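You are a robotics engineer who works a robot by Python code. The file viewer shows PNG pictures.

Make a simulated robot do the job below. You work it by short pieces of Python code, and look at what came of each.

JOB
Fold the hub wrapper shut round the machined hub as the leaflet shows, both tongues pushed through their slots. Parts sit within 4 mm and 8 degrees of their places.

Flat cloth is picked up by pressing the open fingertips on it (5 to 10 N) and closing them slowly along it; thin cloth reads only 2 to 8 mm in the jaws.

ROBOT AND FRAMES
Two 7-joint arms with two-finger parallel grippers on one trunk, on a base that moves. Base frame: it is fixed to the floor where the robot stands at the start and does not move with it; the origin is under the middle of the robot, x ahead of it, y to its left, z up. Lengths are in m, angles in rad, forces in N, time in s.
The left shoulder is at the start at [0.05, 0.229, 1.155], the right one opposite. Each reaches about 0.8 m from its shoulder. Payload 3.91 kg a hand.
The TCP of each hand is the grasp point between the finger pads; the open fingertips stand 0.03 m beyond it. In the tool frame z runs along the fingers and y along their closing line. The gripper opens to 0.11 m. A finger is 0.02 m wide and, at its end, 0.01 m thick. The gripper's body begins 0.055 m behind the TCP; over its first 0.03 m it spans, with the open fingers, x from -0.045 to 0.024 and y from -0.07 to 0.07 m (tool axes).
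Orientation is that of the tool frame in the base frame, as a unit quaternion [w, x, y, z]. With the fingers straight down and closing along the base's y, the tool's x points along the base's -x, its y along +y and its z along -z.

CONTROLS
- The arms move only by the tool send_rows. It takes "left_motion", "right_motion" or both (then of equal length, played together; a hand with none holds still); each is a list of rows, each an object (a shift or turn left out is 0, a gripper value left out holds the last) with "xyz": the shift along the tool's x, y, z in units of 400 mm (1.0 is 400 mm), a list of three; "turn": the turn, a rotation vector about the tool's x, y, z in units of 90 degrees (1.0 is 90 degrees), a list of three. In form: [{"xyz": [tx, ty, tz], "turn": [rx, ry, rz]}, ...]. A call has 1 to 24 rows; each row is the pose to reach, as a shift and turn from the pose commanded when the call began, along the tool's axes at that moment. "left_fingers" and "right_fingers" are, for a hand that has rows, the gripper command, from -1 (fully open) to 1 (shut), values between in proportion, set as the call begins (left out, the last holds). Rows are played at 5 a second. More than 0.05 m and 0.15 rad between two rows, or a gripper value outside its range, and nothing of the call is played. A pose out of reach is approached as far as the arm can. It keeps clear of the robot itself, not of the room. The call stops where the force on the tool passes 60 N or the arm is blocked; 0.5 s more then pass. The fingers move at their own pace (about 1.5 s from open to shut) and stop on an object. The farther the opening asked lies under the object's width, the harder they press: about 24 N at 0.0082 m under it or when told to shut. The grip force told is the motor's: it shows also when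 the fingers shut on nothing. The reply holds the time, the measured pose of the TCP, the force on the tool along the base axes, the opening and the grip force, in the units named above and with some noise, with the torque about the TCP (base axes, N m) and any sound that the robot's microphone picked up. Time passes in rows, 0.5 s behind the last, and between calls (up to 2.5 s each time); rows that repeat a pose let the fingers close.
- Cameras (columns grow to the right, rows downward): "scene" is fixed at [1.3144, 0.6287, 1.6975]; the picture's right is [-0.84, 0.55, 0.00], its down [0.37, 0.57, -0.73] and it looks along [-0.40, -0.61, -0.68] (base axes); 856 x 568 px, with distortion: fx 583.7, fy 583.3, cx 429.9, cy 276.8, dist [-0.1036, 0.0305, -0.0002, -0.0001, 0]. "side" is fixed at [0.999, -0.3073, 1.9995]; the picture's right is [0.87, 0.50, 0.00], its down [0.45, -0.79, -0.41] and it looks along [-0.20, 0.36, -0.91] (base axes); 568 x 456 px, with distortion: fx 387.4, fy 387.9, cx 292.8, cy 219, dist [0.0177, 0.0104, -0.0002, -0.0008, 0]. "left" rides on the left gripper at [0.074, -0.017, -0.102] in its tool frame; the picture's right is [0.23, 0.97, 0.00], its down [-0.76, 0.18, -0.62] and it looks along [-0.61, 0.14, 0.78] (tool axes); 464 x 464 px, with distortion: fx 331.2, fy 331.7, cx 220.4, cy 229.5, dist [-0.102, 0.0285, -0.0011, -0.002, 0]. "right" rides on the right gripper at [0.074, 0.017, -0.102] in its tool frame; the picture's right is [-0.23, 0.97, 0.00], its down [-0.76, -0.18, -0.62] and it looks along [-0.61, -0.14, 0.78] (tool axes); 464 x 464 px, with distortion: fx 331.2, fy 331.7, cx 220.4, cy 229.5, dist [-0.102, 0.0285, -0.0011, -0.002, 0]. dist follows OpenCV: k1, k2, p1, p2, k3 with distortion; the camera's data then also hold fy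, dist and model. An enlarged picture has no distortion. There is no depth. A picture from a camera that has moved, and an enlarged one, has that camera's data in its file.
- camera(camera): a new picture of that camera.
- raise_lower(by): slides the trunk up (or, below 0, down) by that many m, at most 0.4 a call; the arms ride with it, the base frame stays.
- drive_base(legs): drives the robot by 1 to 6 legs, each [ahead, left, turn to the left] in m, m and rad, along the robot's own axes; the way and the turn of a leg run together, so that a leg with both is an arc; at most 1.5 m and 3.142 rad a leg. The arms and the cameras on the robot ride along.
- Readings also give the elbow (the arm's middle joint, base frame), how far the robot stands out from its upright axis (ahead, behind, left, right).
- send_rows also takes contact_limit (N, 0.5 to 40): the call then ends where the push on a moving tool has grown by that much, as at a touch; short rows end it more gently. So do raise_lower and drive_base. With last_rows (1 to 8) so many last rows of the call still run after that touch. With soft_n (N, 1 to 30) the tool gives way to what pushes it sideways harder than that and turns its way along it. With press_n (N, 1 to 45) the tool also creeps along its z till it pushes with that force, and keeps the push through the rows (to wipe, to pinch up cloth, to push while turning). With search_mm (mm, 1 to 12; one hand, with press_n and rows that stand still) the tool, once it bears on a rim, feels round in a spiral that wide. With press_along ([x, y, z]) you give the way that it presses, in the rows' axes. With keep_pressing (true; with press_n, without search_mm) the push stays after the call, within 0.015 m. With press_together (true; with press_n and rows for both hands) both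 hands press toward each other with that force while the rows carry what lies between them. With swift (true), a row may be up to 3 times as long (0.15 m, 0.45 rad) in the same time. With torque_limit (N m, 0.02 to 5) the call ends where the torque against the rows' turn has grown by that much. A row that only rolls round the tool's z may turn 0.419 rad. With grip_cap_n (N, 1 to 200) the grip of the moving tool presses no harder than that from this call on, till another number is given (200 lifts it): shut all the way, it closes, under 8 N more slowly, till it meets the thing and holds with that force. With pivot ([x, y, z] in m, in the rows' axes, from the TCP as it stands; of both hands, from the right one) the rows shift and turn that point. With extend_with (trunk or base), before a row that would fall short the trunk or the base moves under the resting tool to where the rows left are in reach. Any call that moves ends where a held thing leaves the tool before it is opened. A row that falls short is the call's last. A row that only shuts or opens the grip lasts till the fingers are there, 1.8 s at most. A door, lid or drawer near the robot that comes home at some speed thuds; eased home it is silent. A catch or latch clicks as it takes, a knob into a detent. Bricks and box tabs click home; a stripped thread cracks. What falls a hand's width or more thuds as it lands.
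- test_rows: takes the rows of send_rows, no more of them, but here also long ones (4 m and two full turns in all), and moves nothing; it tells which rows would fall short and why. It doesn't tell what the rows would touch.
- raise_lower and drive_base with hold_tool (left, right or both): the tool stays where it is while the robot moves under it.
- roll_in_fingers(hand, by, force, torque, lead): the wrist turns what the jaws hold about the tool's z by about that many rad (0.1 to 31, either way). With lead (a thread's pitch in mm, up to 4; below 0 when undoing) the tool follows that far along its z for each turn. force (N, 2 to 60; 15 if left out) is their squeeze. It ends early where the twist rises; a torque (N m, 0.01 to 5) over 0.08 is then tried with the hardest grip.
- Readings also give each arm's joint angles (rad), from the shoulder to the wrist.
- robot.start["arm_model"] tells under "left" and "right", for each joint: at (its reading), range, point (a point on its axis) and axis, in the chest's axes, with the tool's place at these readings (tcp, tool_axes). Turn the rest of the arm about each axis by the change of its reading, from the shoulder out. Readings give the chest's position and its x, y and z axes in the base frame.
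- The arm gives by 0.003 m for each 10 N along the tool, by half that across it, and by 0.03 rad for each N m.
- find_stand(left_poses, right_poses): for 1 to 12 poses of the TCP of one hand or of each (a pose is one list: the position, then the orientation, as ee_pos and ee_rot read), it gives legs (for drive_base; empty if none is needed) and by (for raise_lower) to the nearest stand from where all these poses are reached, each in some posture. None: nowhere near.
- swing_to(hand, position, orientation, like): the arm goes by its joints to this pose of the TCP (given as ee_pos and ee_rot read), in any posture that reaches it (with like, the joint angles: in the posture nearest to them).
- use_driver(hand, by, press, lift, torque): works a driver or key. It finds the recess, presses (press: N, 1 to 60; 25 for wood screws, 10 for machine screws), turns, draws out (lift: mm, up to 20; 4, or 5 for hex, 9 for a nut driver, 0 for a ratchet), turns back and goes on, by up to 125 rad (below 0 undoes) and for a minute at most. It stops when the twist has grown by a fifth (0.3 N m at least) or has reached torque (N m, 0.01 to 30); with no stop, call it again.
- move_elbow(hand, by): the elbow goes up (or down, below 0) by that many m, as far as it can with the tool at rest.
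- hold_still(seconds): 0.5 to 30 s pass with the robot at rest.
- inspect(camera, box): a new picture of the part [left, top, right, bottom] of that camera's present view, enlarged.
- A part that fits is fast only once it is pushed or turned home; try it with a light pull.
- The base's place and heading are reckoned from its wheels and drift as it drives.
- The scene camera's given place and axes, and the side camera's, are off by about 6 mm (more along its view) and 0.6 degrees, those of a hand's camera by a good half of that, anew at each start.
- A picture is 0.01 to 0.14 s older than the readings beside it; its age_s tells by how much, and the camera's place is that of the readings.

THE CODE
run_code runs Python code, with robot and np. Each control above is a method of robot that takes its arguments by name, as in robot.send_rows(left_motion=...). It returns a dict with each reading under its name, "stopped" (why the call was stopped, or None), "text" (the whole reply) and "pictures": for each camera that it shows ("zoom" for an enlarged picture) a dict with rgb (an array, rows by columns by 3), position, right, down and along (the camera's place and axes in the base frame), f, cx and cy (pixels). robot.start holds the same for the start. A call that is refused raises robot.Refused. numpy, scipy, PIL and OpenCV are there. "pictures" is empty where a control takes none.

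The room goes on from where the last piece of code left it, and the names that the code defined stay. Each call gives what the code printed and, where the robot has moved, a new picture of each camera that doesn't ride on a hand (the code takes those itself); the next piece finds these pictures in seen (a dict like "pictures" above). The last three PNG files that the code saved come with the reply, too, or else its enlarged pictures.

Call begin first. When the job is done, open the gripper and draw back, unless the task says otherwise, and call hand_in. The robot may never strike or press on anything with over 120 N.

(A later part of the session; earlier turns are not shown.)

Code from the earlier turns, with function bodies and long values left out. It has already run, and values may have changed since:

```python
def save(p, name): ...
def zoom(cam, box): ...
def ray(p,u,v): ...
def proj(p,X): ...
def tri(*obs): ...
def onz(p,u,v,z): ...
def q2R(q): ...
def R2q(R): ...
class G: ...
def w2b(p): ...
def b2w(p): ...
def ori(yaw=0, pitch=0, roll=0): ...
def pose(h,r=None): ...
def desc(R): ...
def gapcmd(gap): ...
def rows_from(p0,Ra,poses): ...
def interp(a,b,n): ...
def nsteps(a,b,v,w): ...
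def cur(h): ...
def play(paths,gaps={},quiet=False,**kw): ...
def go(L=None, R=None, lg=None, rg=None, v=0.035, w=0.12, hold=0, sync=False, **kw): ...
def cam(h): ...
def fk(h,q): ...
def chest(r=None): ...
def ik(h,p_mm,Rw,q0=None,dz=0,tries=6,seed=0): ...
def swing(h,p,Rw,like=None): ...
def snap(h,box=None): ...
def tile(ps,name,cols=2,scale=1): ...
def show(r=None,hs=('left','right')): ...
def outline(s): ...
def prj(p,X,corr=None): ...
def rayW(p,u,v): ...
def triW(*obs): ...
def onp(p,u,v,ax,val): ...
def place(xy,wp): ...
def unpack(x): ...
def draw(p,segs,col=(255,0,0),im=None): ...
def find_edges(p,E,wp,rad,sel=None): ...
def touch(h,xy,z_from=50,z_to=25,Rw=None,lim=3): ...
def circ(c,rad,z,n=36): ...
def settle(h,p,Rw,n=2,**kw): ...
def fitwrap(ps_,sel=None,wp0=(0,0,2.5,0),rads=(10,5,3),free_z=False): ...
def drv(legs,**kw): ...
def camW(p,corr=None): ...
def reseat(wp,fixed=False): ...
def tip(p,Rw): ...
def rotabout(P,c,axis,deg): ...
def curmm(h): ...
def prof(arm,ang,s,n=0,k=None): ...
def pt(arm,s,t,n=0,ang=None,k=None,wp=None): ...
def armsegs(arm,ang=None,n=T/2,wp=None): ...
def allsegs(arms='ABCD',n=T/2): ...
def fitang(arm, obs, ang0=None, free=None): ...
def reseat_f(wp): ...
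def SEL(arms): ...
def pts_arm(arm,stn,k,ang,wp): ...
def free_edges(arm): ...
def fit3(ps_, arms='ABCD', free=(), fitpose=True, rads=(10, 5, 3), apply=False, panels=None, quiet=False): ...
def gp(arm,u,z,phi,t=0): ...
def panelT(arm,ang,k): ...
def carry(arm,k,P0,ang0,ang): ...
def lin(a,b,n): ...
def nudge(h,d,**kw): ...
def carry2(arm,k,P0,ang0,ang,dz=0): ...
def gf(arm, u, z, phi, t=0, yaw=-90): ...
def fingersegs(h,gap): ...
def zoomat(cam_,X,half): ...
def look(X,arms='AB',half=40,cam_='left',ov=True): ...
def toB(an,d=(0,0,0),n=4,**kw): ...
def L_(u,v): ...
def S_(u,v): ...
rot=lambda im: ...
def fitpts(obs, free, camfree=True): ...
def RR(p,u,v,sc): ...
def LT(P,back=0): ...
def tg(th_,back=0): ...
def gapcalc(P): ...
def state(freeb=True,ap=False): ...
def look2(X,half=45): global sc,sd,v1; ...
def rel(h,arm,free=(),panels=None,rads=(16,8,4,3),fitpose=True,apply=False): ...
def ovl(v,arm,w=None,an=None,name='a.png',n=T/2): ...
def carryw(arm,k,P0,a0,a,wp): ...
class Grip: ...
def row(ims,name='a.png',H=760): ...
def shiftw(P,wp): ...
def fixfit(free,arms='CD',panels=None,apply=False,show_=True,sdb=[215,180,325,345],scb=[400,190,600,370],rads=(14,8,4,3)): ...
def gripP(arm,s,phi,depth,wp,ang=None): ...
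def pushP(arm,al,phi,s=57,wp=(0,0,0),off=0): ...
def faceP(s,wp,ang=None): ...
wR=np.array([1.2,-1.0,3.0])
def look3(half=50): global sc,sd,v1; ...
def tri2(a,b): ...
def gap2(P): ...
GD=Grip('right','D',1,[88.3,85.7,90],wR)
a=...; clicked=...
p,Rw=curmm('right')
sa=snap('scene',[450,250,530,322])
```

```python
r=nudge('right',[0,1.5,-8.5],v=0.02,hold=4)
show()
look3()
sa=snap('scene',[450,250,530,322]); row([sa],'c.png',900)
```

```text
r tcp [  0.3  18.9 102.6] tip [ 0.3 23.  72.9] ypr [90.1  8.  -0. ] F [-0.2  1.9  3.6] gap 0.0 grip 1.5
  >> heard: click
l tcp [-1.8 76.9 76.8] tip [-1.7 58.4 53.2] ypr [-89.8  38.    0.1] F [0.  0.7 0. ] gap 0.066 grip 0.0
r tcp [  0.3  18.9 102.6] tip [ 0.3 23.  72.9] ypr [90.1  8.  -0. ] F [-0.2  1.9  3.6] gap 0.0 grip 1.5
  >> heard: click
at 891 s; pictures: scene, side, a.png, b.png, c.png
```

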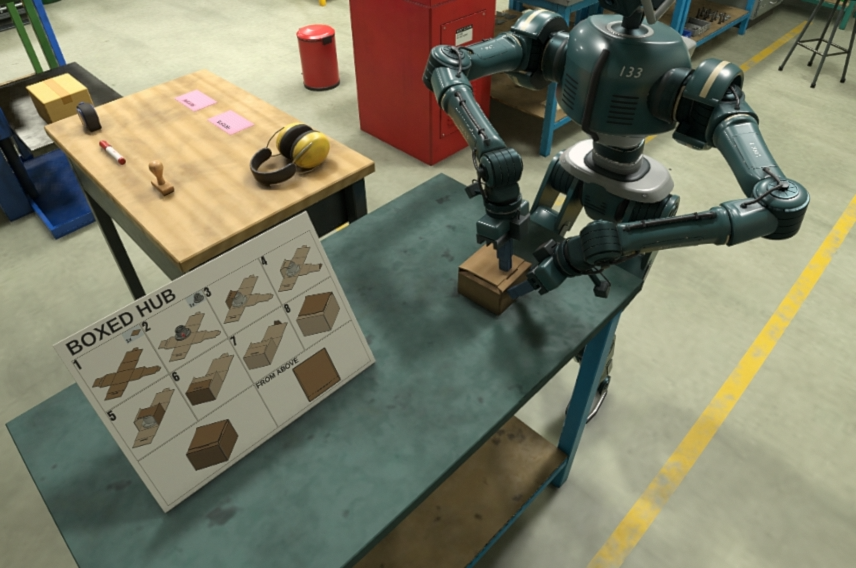

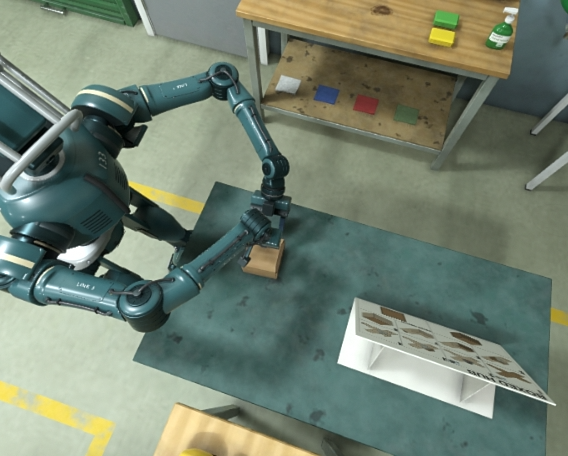

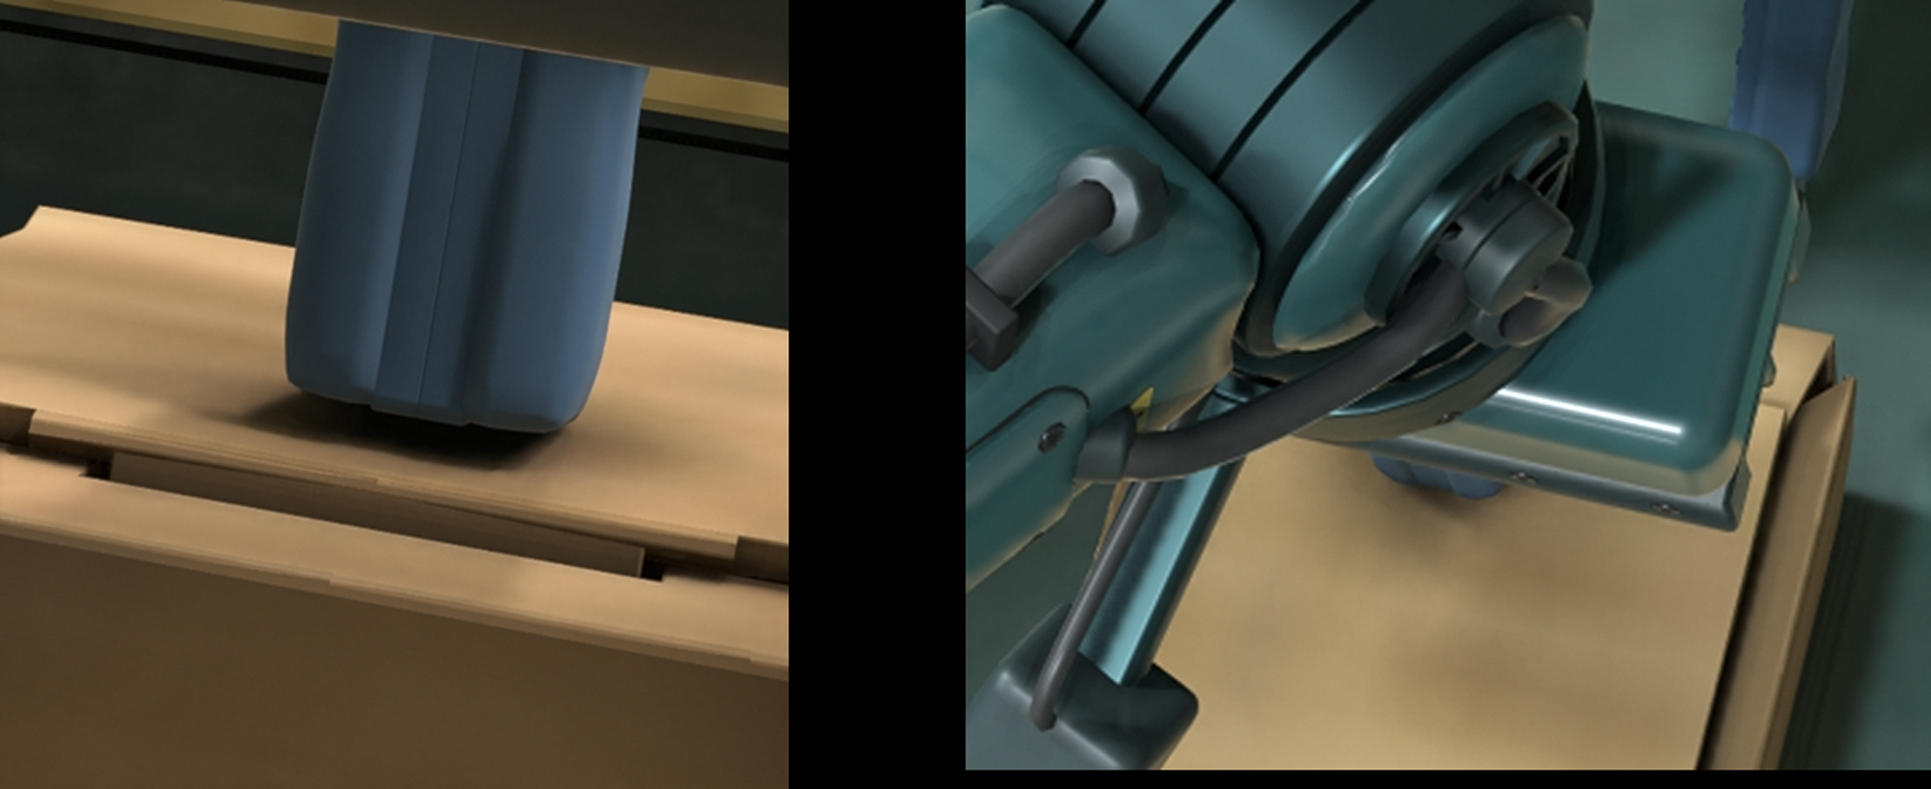

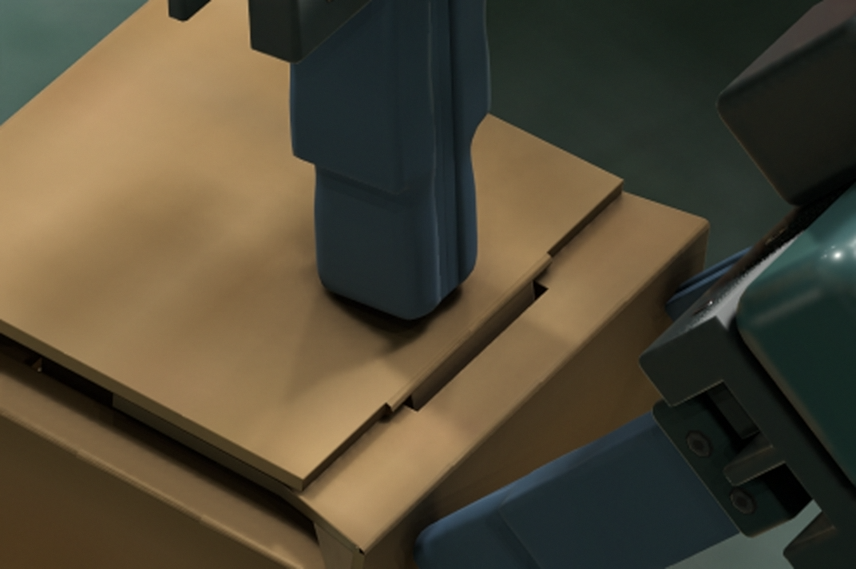

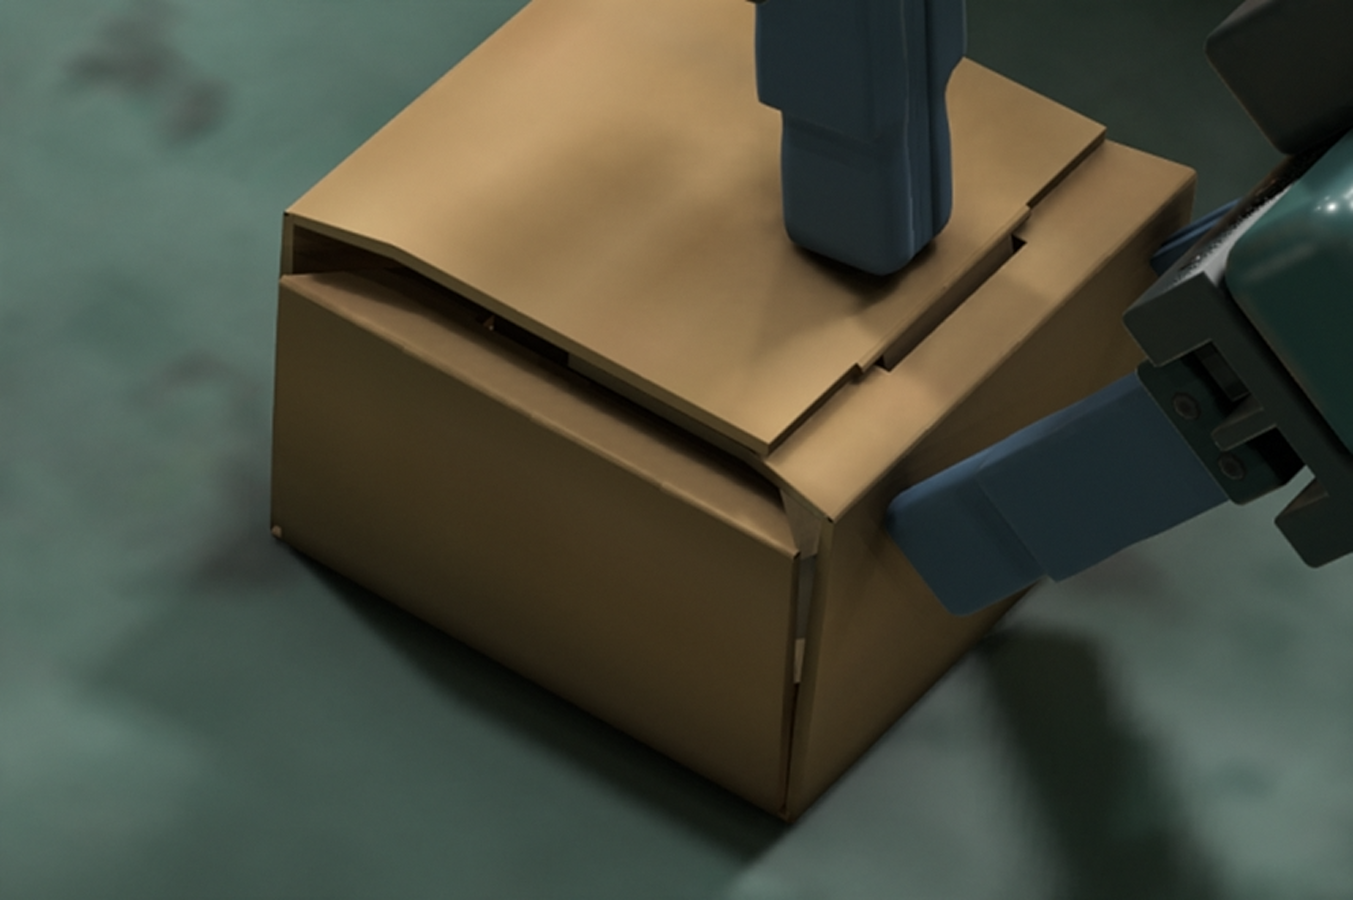

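```python
r=nudge('right',[0,0,3],v=0.0005,hold=1)
r=nudge('right',[0,0,4],v=0.0008,hold=1)
r=nudge('right',[0,0,10],v=0.003,hold=3)
look3()
sa=snap('scene',[450,250,530,322]); row([sa],'c.png',900)
```

```text
r tcp [  0.4  15.8 103.2] tip [ 0.4 19.9 73.5] ypr [90.1  7.9 -0. ] F [-0.3 -0.5  0.3] gap 0.0 grip 2.1
r tcp [  0.   15.  107.4] tip [ 0.  19.1 77.7] ypr [90.1  7.9 -0. ] F [0.  0.1 0.3] gap 0.0 grip 1.2
r tcp [  1.1  16.4 117.8] tip [ 1.  20.5 88.1] ypr [90.1  7.9 -0. ] F [ 0.1 -0.2 -0.1] gap 0.0 grip 1.6
at 896 s; pictures: scene, side, a.png, b.png, c.png
```

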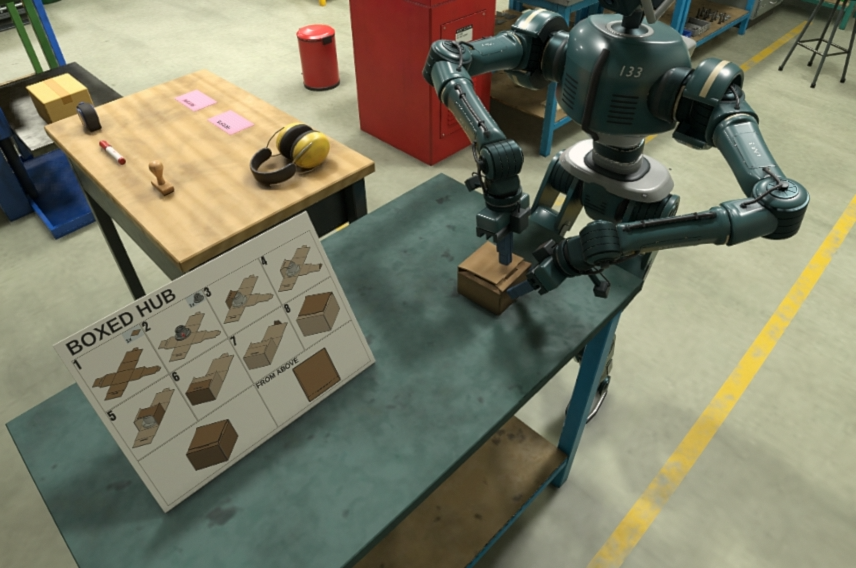

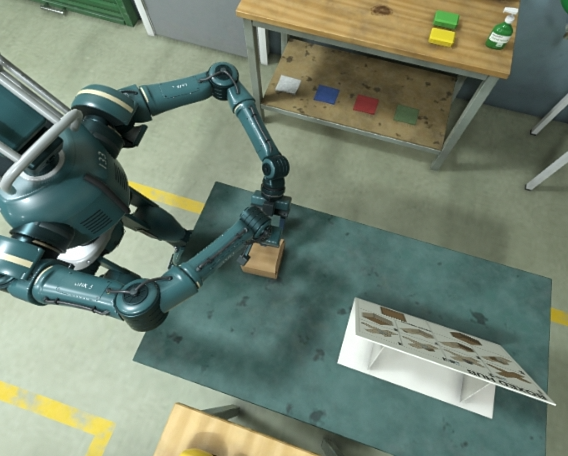

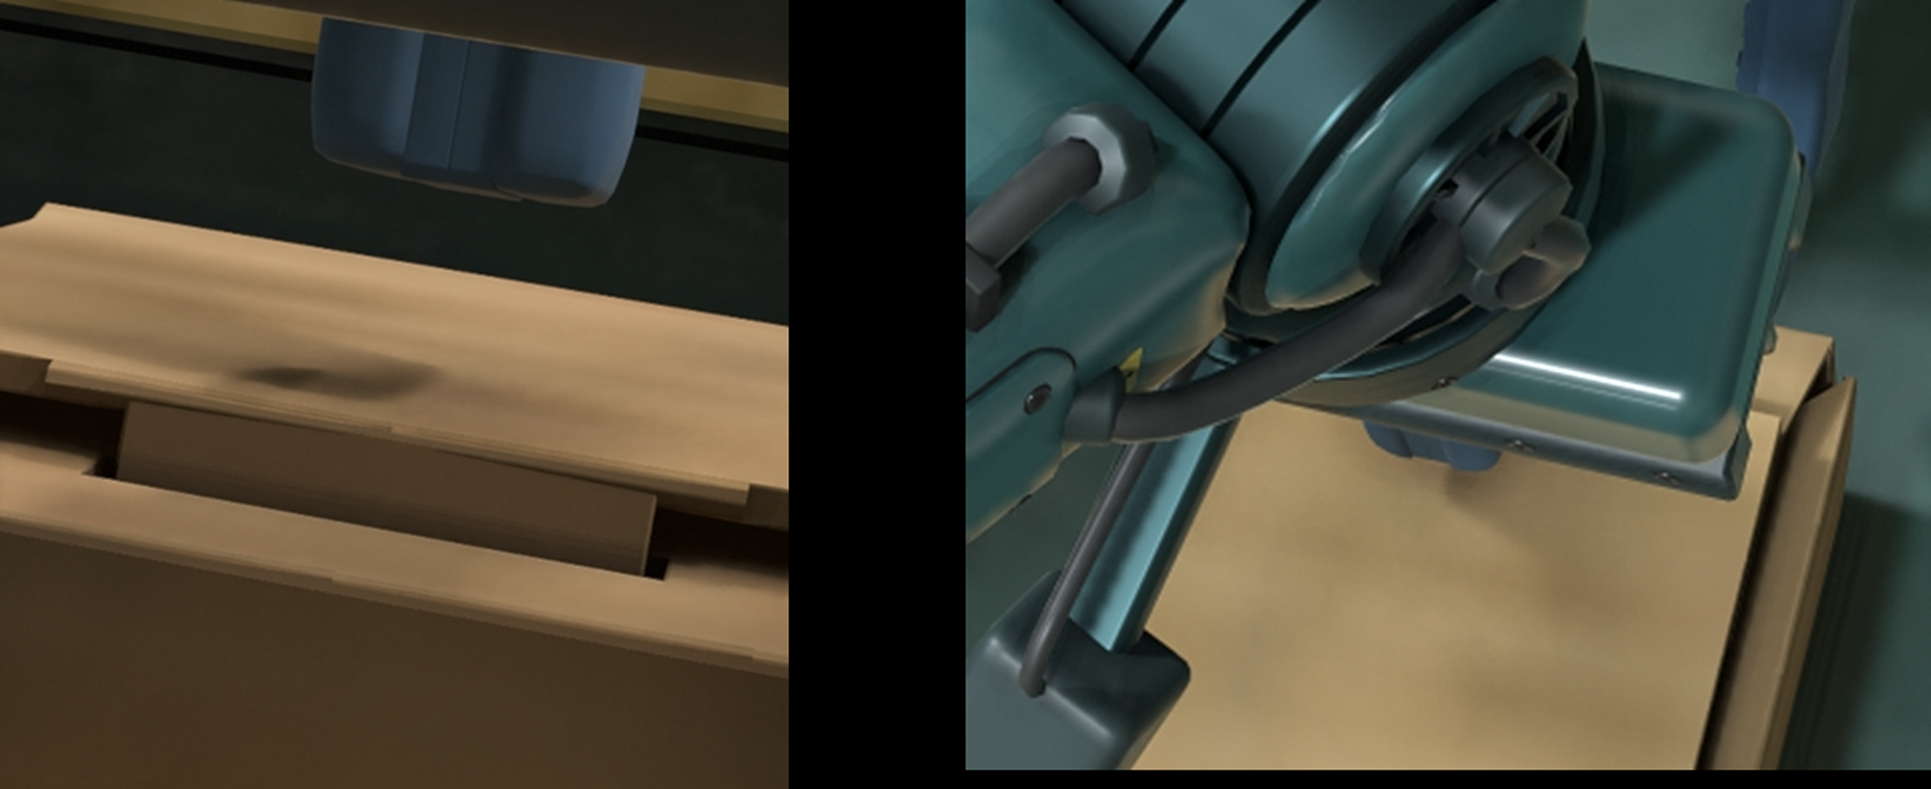

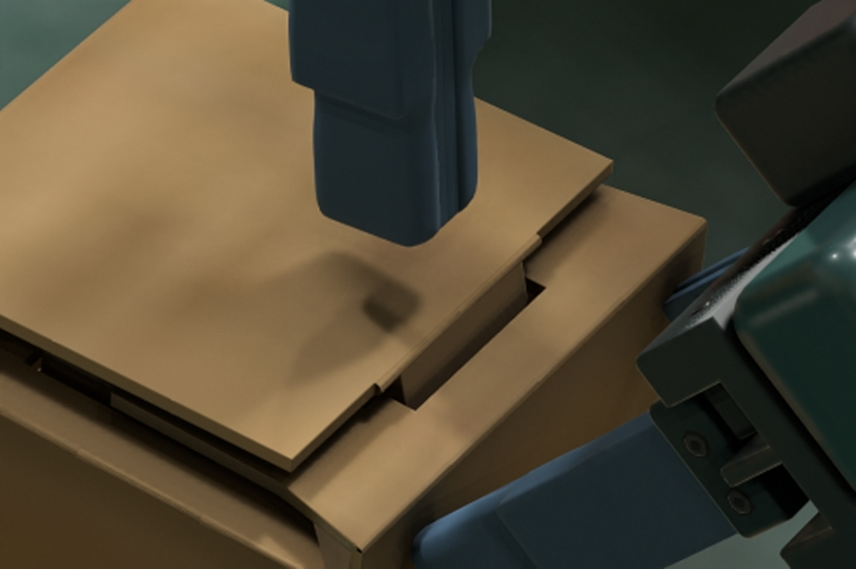

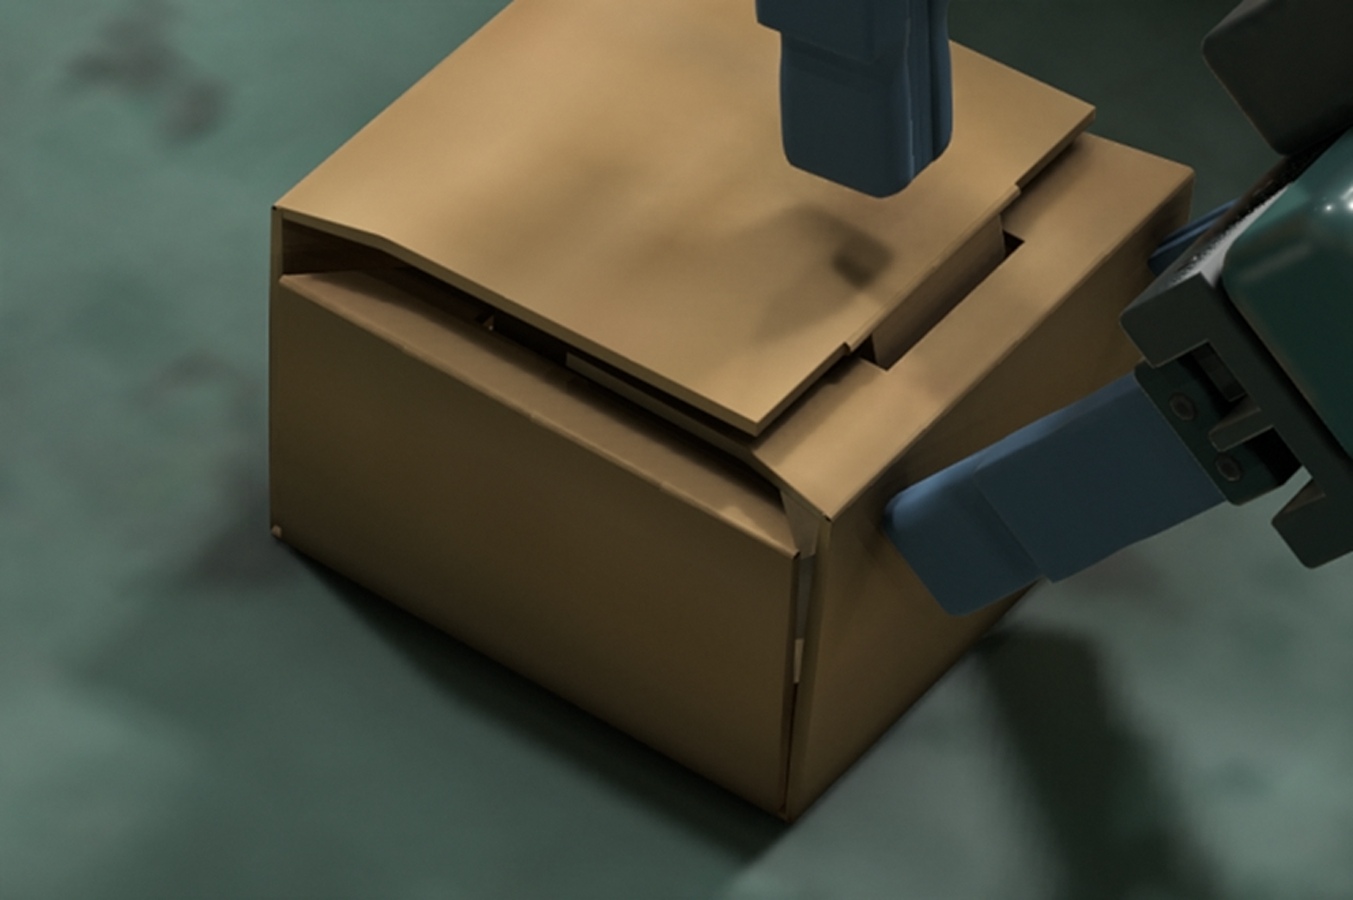

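```python
r=nudge('right',[0,-1.0,-9],v=0.003,hold=2)
r=nudge('left',[0,4,0],v=0.0005,hold=2)
sa0=snap('scene',[450,250,530,322])
r=nudge('left',[0,10,1],v=0.002,hold=3)
show()
look3()
sa=snap('scene',[450,250,530,322]); row([sa],'c.png',900)
```

```text
r tcp [  1.7  13.7 109.7] tip [ 1.8 17.8 80. ] ypr [90.1  7.9 -0.1] F [ 0.  -0.5  0. ] gap 0.0 grip 0.5
l tcp [-2.8 81.3 74.6] tip [-2.7 62.8 51. ] ypr [-89.8  38.1   0.2] F [ 0.3 -0.1  0.2] gap 0.066 grip 0.0
l tcp [-2.6 91.6 76.9] tip [-2.4 73.1 53.3] ypr [-89.8  38.1   0.2] F [-0.2  0.3 -0. ] gap 0.066 grip 0.0
l tcp [-2.6 91.6 76.9] tip [-2.4 73.1 53.3] ypr [-89.8  38.1   0.2] F [-0.2  0.3 -0. ] gap 0.066 grip 0.0
r tcp [  1.7  13.6 109.8] tip [ 1.7 17.7 80.1] ypr [90.1  7.9 -0. ] F [-0.2  0.   0. ] gap 0.0 grip 1.8
at 901 s; pictures: scene, side, a.png, b.png, c.png
```

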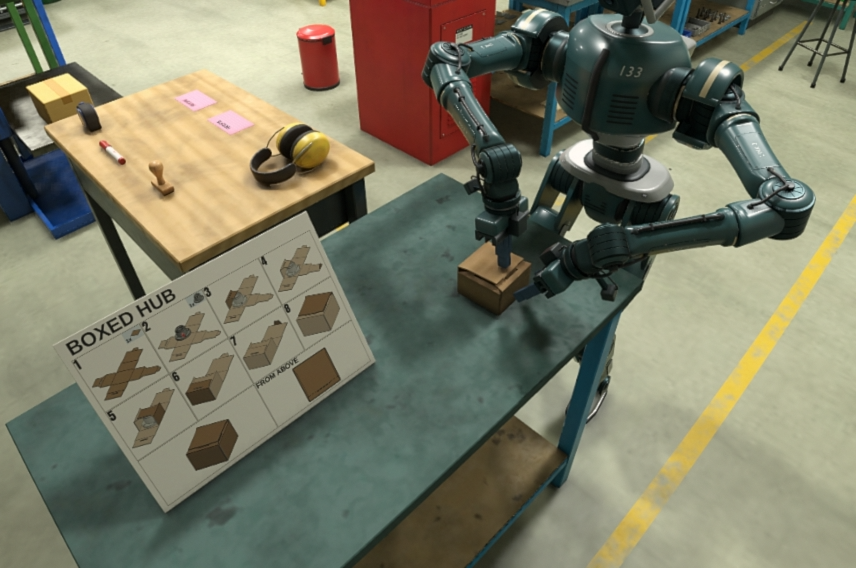

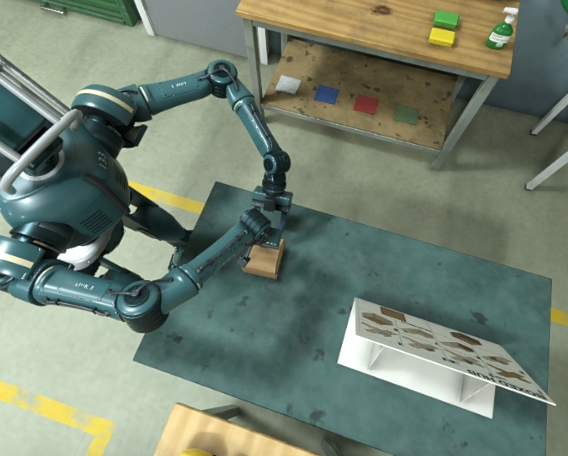

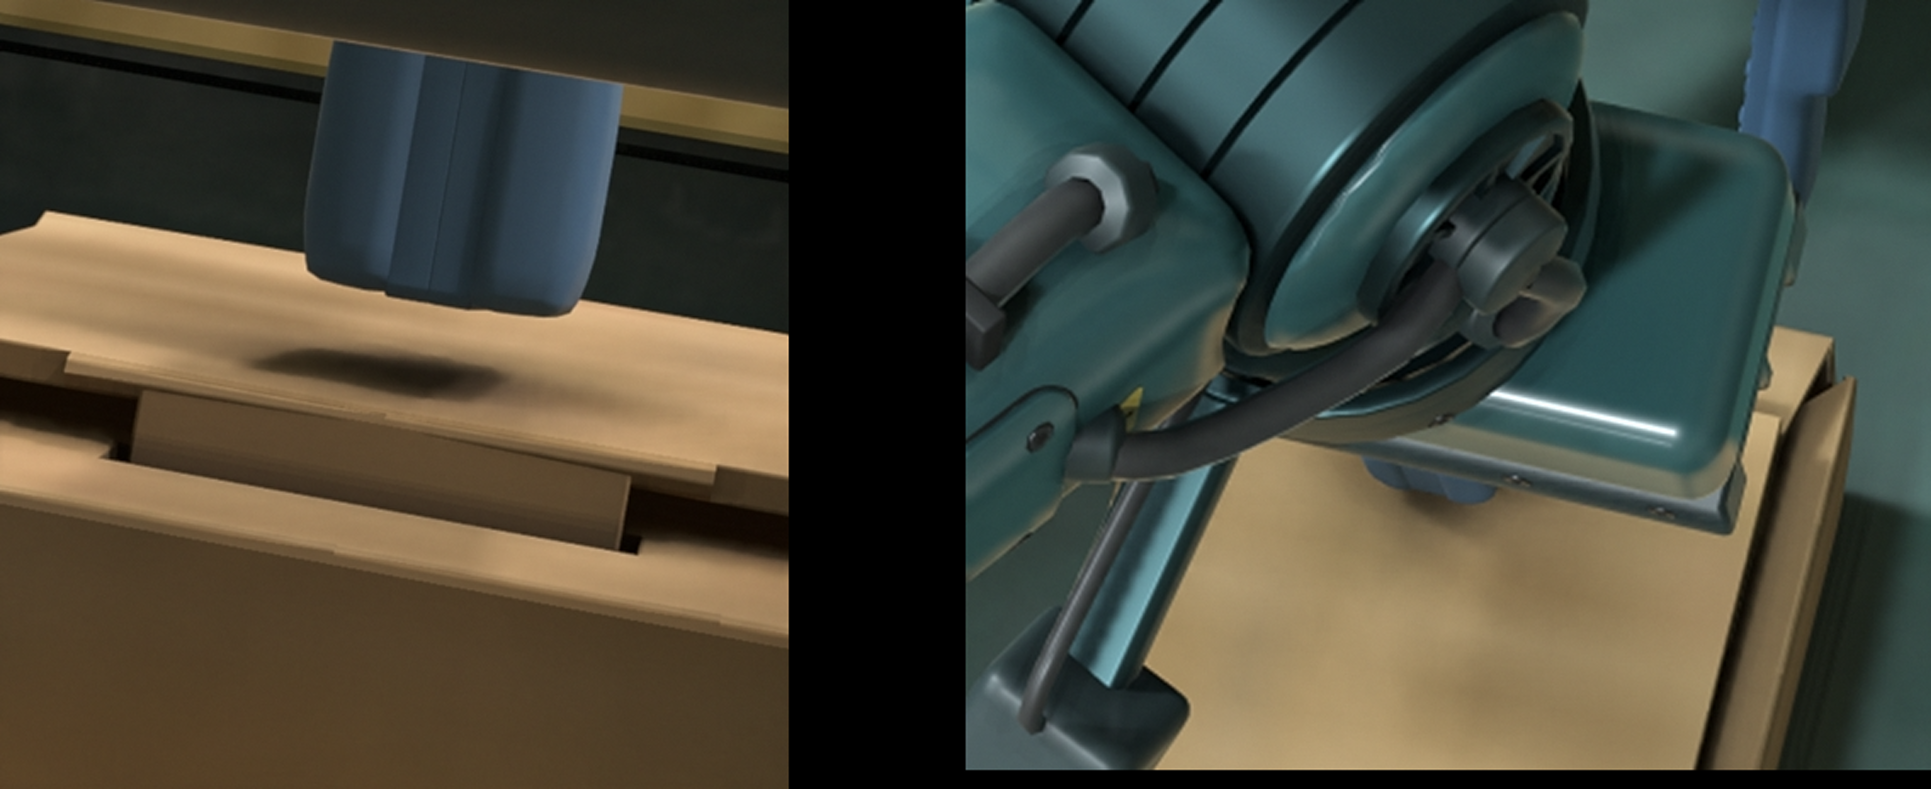

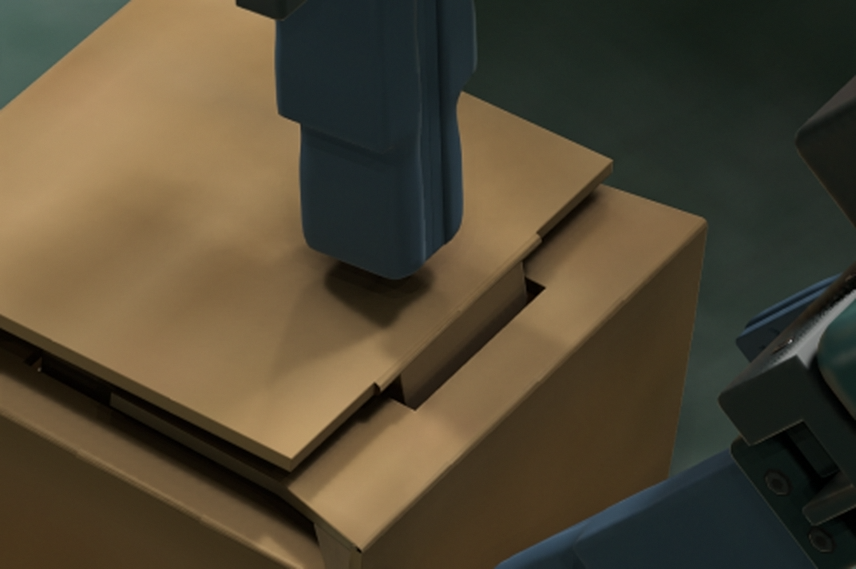

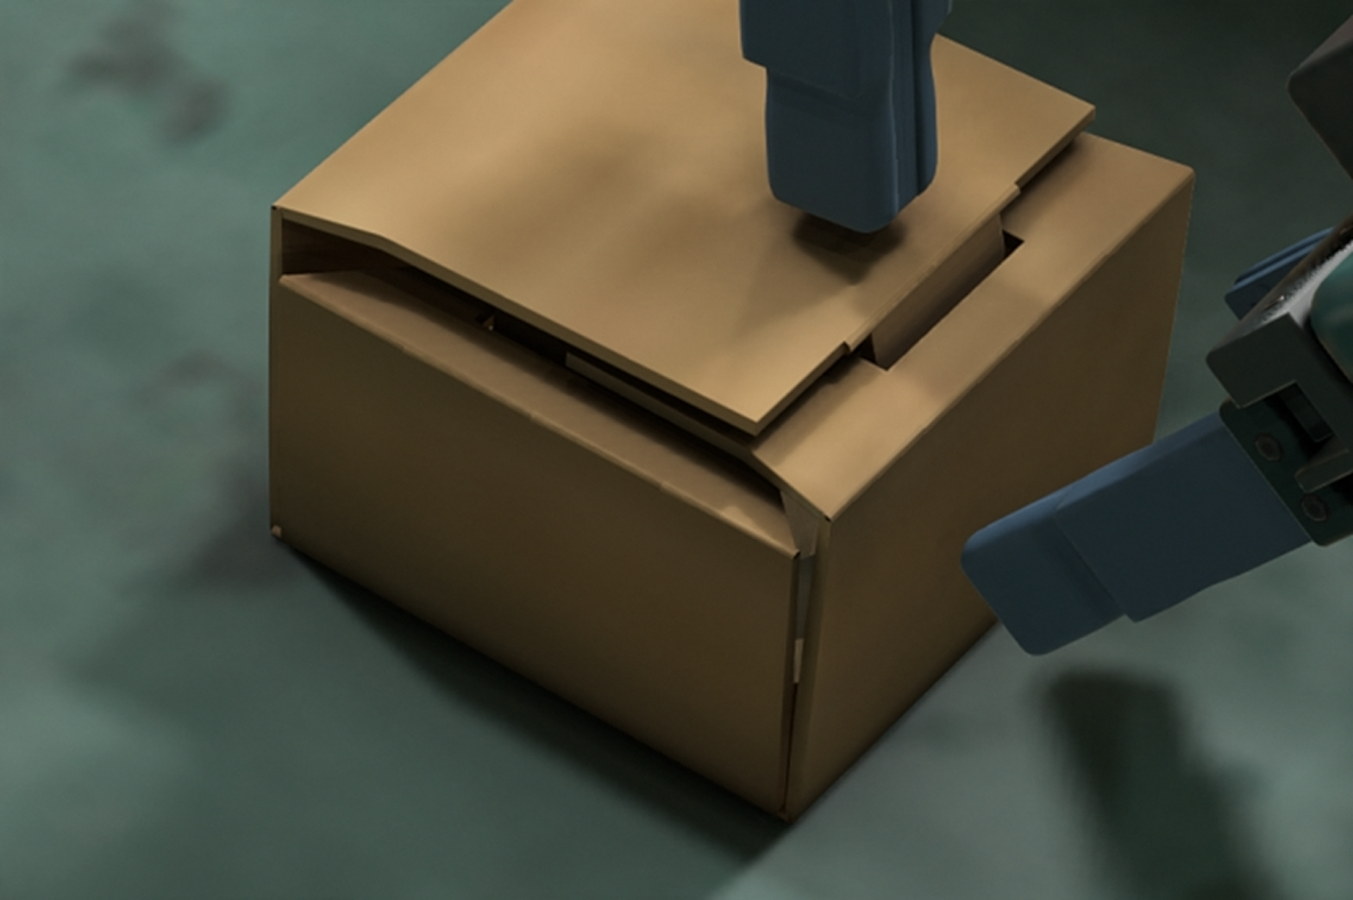

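```python
r=nudge('right',[0,2,-3],v=0.001,hold=3)
for i in range(9):
    r=nudge('right',[0,0,-0.9],v=0.0005,hold=3)
    F=np.array(r['right_mean force'])
    if F[2]>4.5 or r['stopped']: break
look3()
sa=snap('scene',[450,250,530,322]); row([sa],'c.png',900)
```

```text
r tcp [  0.9  15.6 106.6] tip [ 0.9 19.7 76.9] ypr [90.1  7.9 -0. ] F [-0.1  0.   0.1] gap 0.0 grip 1.2
r tcp [  0.8  16.6 105.3] tip [ 0.8 20.7 75.6] ypr [90.1  7.9 -0. ] F [ 0.3 -0.1  0.3] gap 0.0 grip 1.4
r tcp [  0.8  16.8 104.9] tip [ 0.8 21.  75.2] ypr [90.1  7.9 -0.1] F [0.  0.3 1.4] gap 0.0 grip 1.0
r tcp [ -0.4  16.  104.3] tip [-0.4 20.1 74.6] ypr [90.1  7.9 -0.1] F [0.3 1.  1.8] gap 0.0 grip 0.8
r tcp [ -0.7  16.1 103.8] tip [-0.7 20.2 74.1] ypr [90.1  7.9 -0. ] F [-0.1  1.4  2.2] gap 0.0 grip 1.0
r tcp [ -0.3  15.6 103.5] tip [-0.3 19.7 73.8] ypr [90.1  7.9 -0. ] F [-0.8  1.4  2.4] gap 0.0 grip 1.9
r tcp [ -1.   16.  102.4] tip [-1.  20.2 72.7] ypr [90.1  7.9 -0.1] F [-0.2  1.2  3.6] gap 0.0 grip 1.3
r tcp [ -0.9  16.2 102.2] tip [-1.  20.3 72.5] ypr [90.   7.9  0.2] F [-3.3  0.8  6.3] gap 0.0 grip 1.4
at 910 s; pictures: scene, side, a.png, b.png, c.png
```

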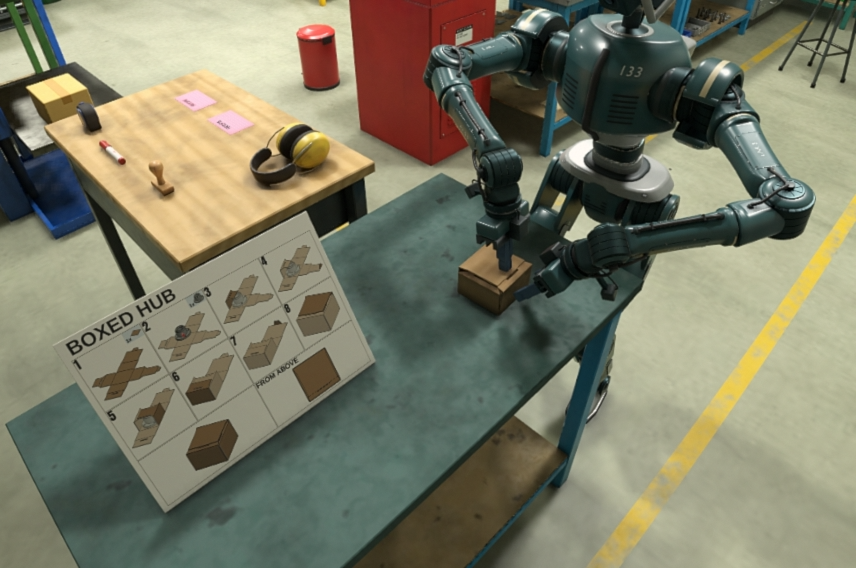

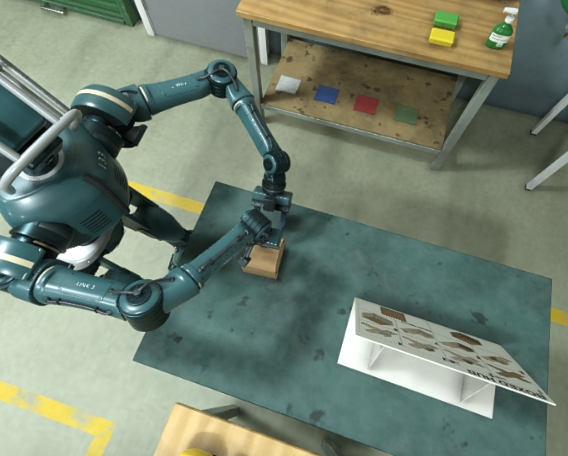

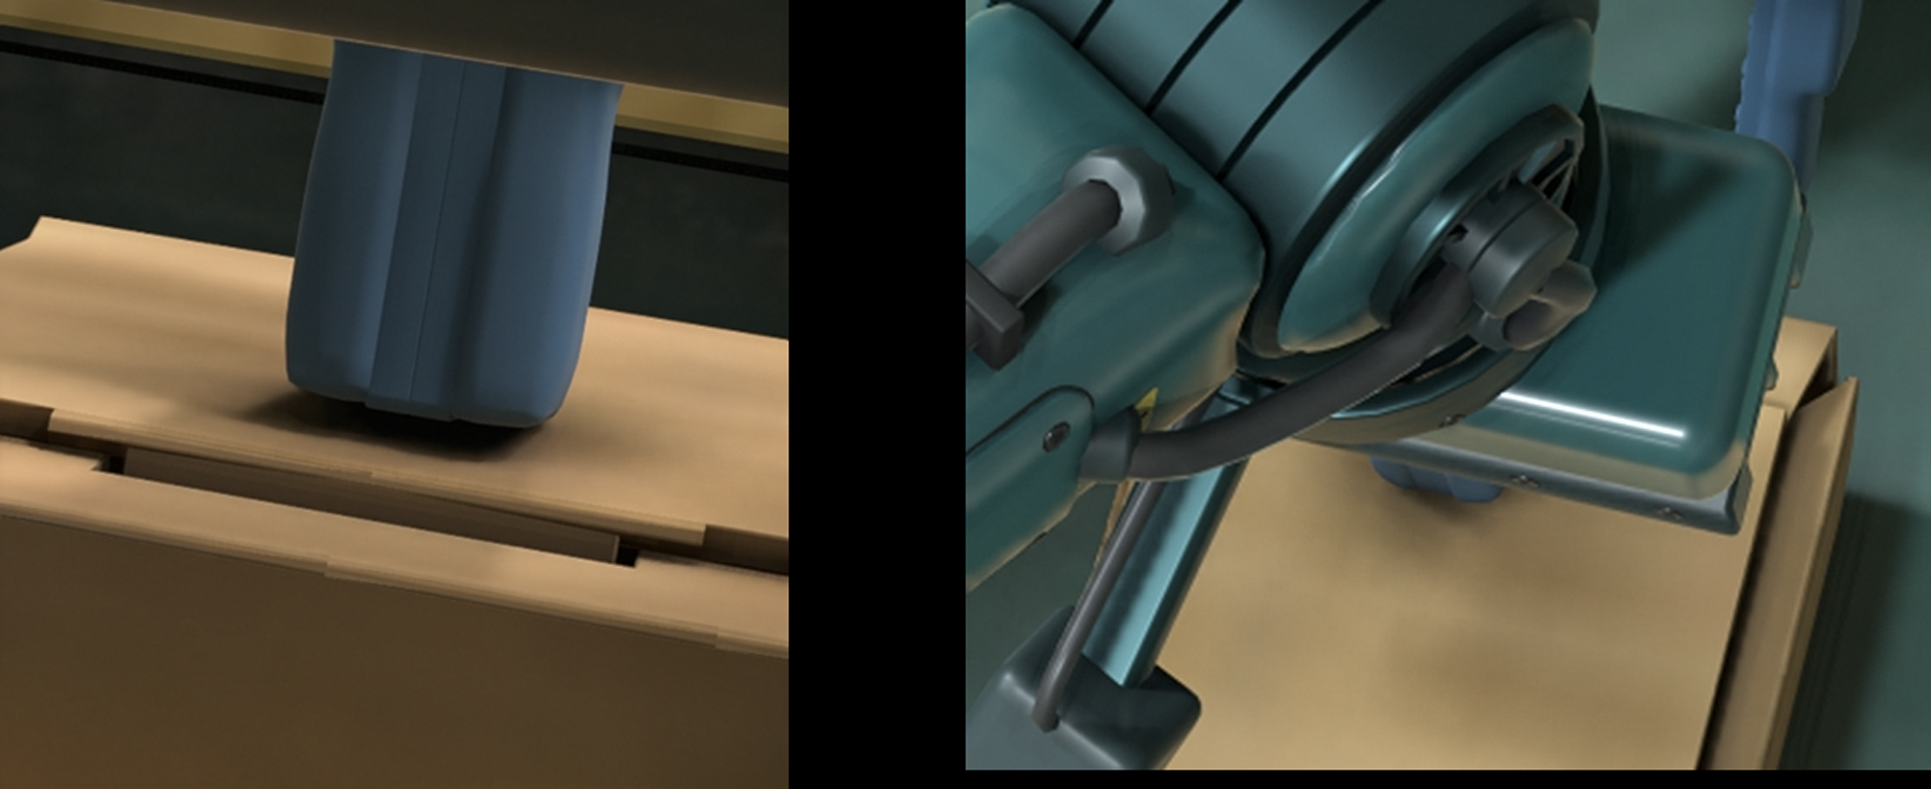

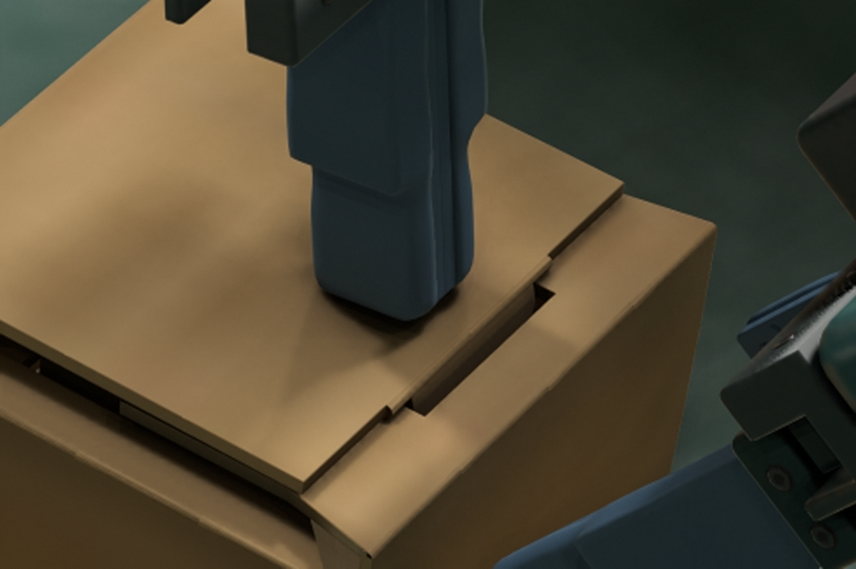

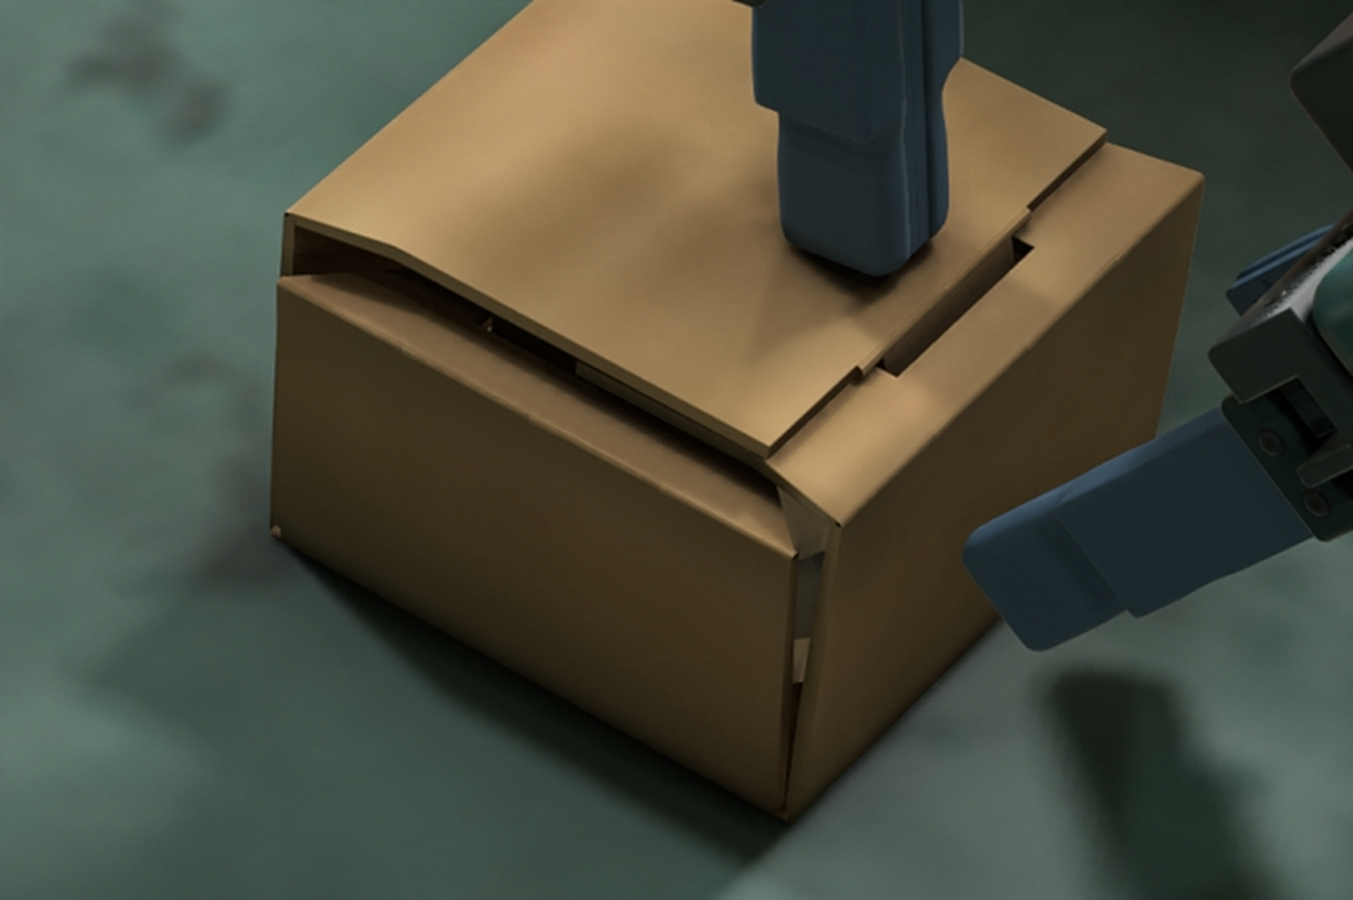

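```python
r=nudge('right',[0,0,3],v=0.0004,hold=1)
r=nudge('right',[0,0,4],v=0.0008,hold=1)
r=nudge('right',[0,0,12],v=0.003,hold=3)
look3()
sa=snap('scene',[450,250,530,322]); row([sa],'c.png',900)
```

```text
r tcp [ -1.   17.5 102.7] tip [-1.  21.6 73. ] ypr [90.1  7.9 -0. ] F [ 0.3 -0.2  1. ] gap 0.0 grip 1.3
r tcp [  0.2  16.  106.5] tip [ 0.3 20.1 76.8] ypr [90.1  7.9 -0.1] F [0.4 0.2 0.1] gap 0.0 grip 1.1
r tcp [  1.   15.7 119. ] tip [ 1.  19.9 89.3] ypr [90.1  7.9 -0.1] F [-0.  -0.2 -0.1] gap 0.0 grip 1.5
at 915 s; pictures: scene, side, a.png, b.png, c.png
```

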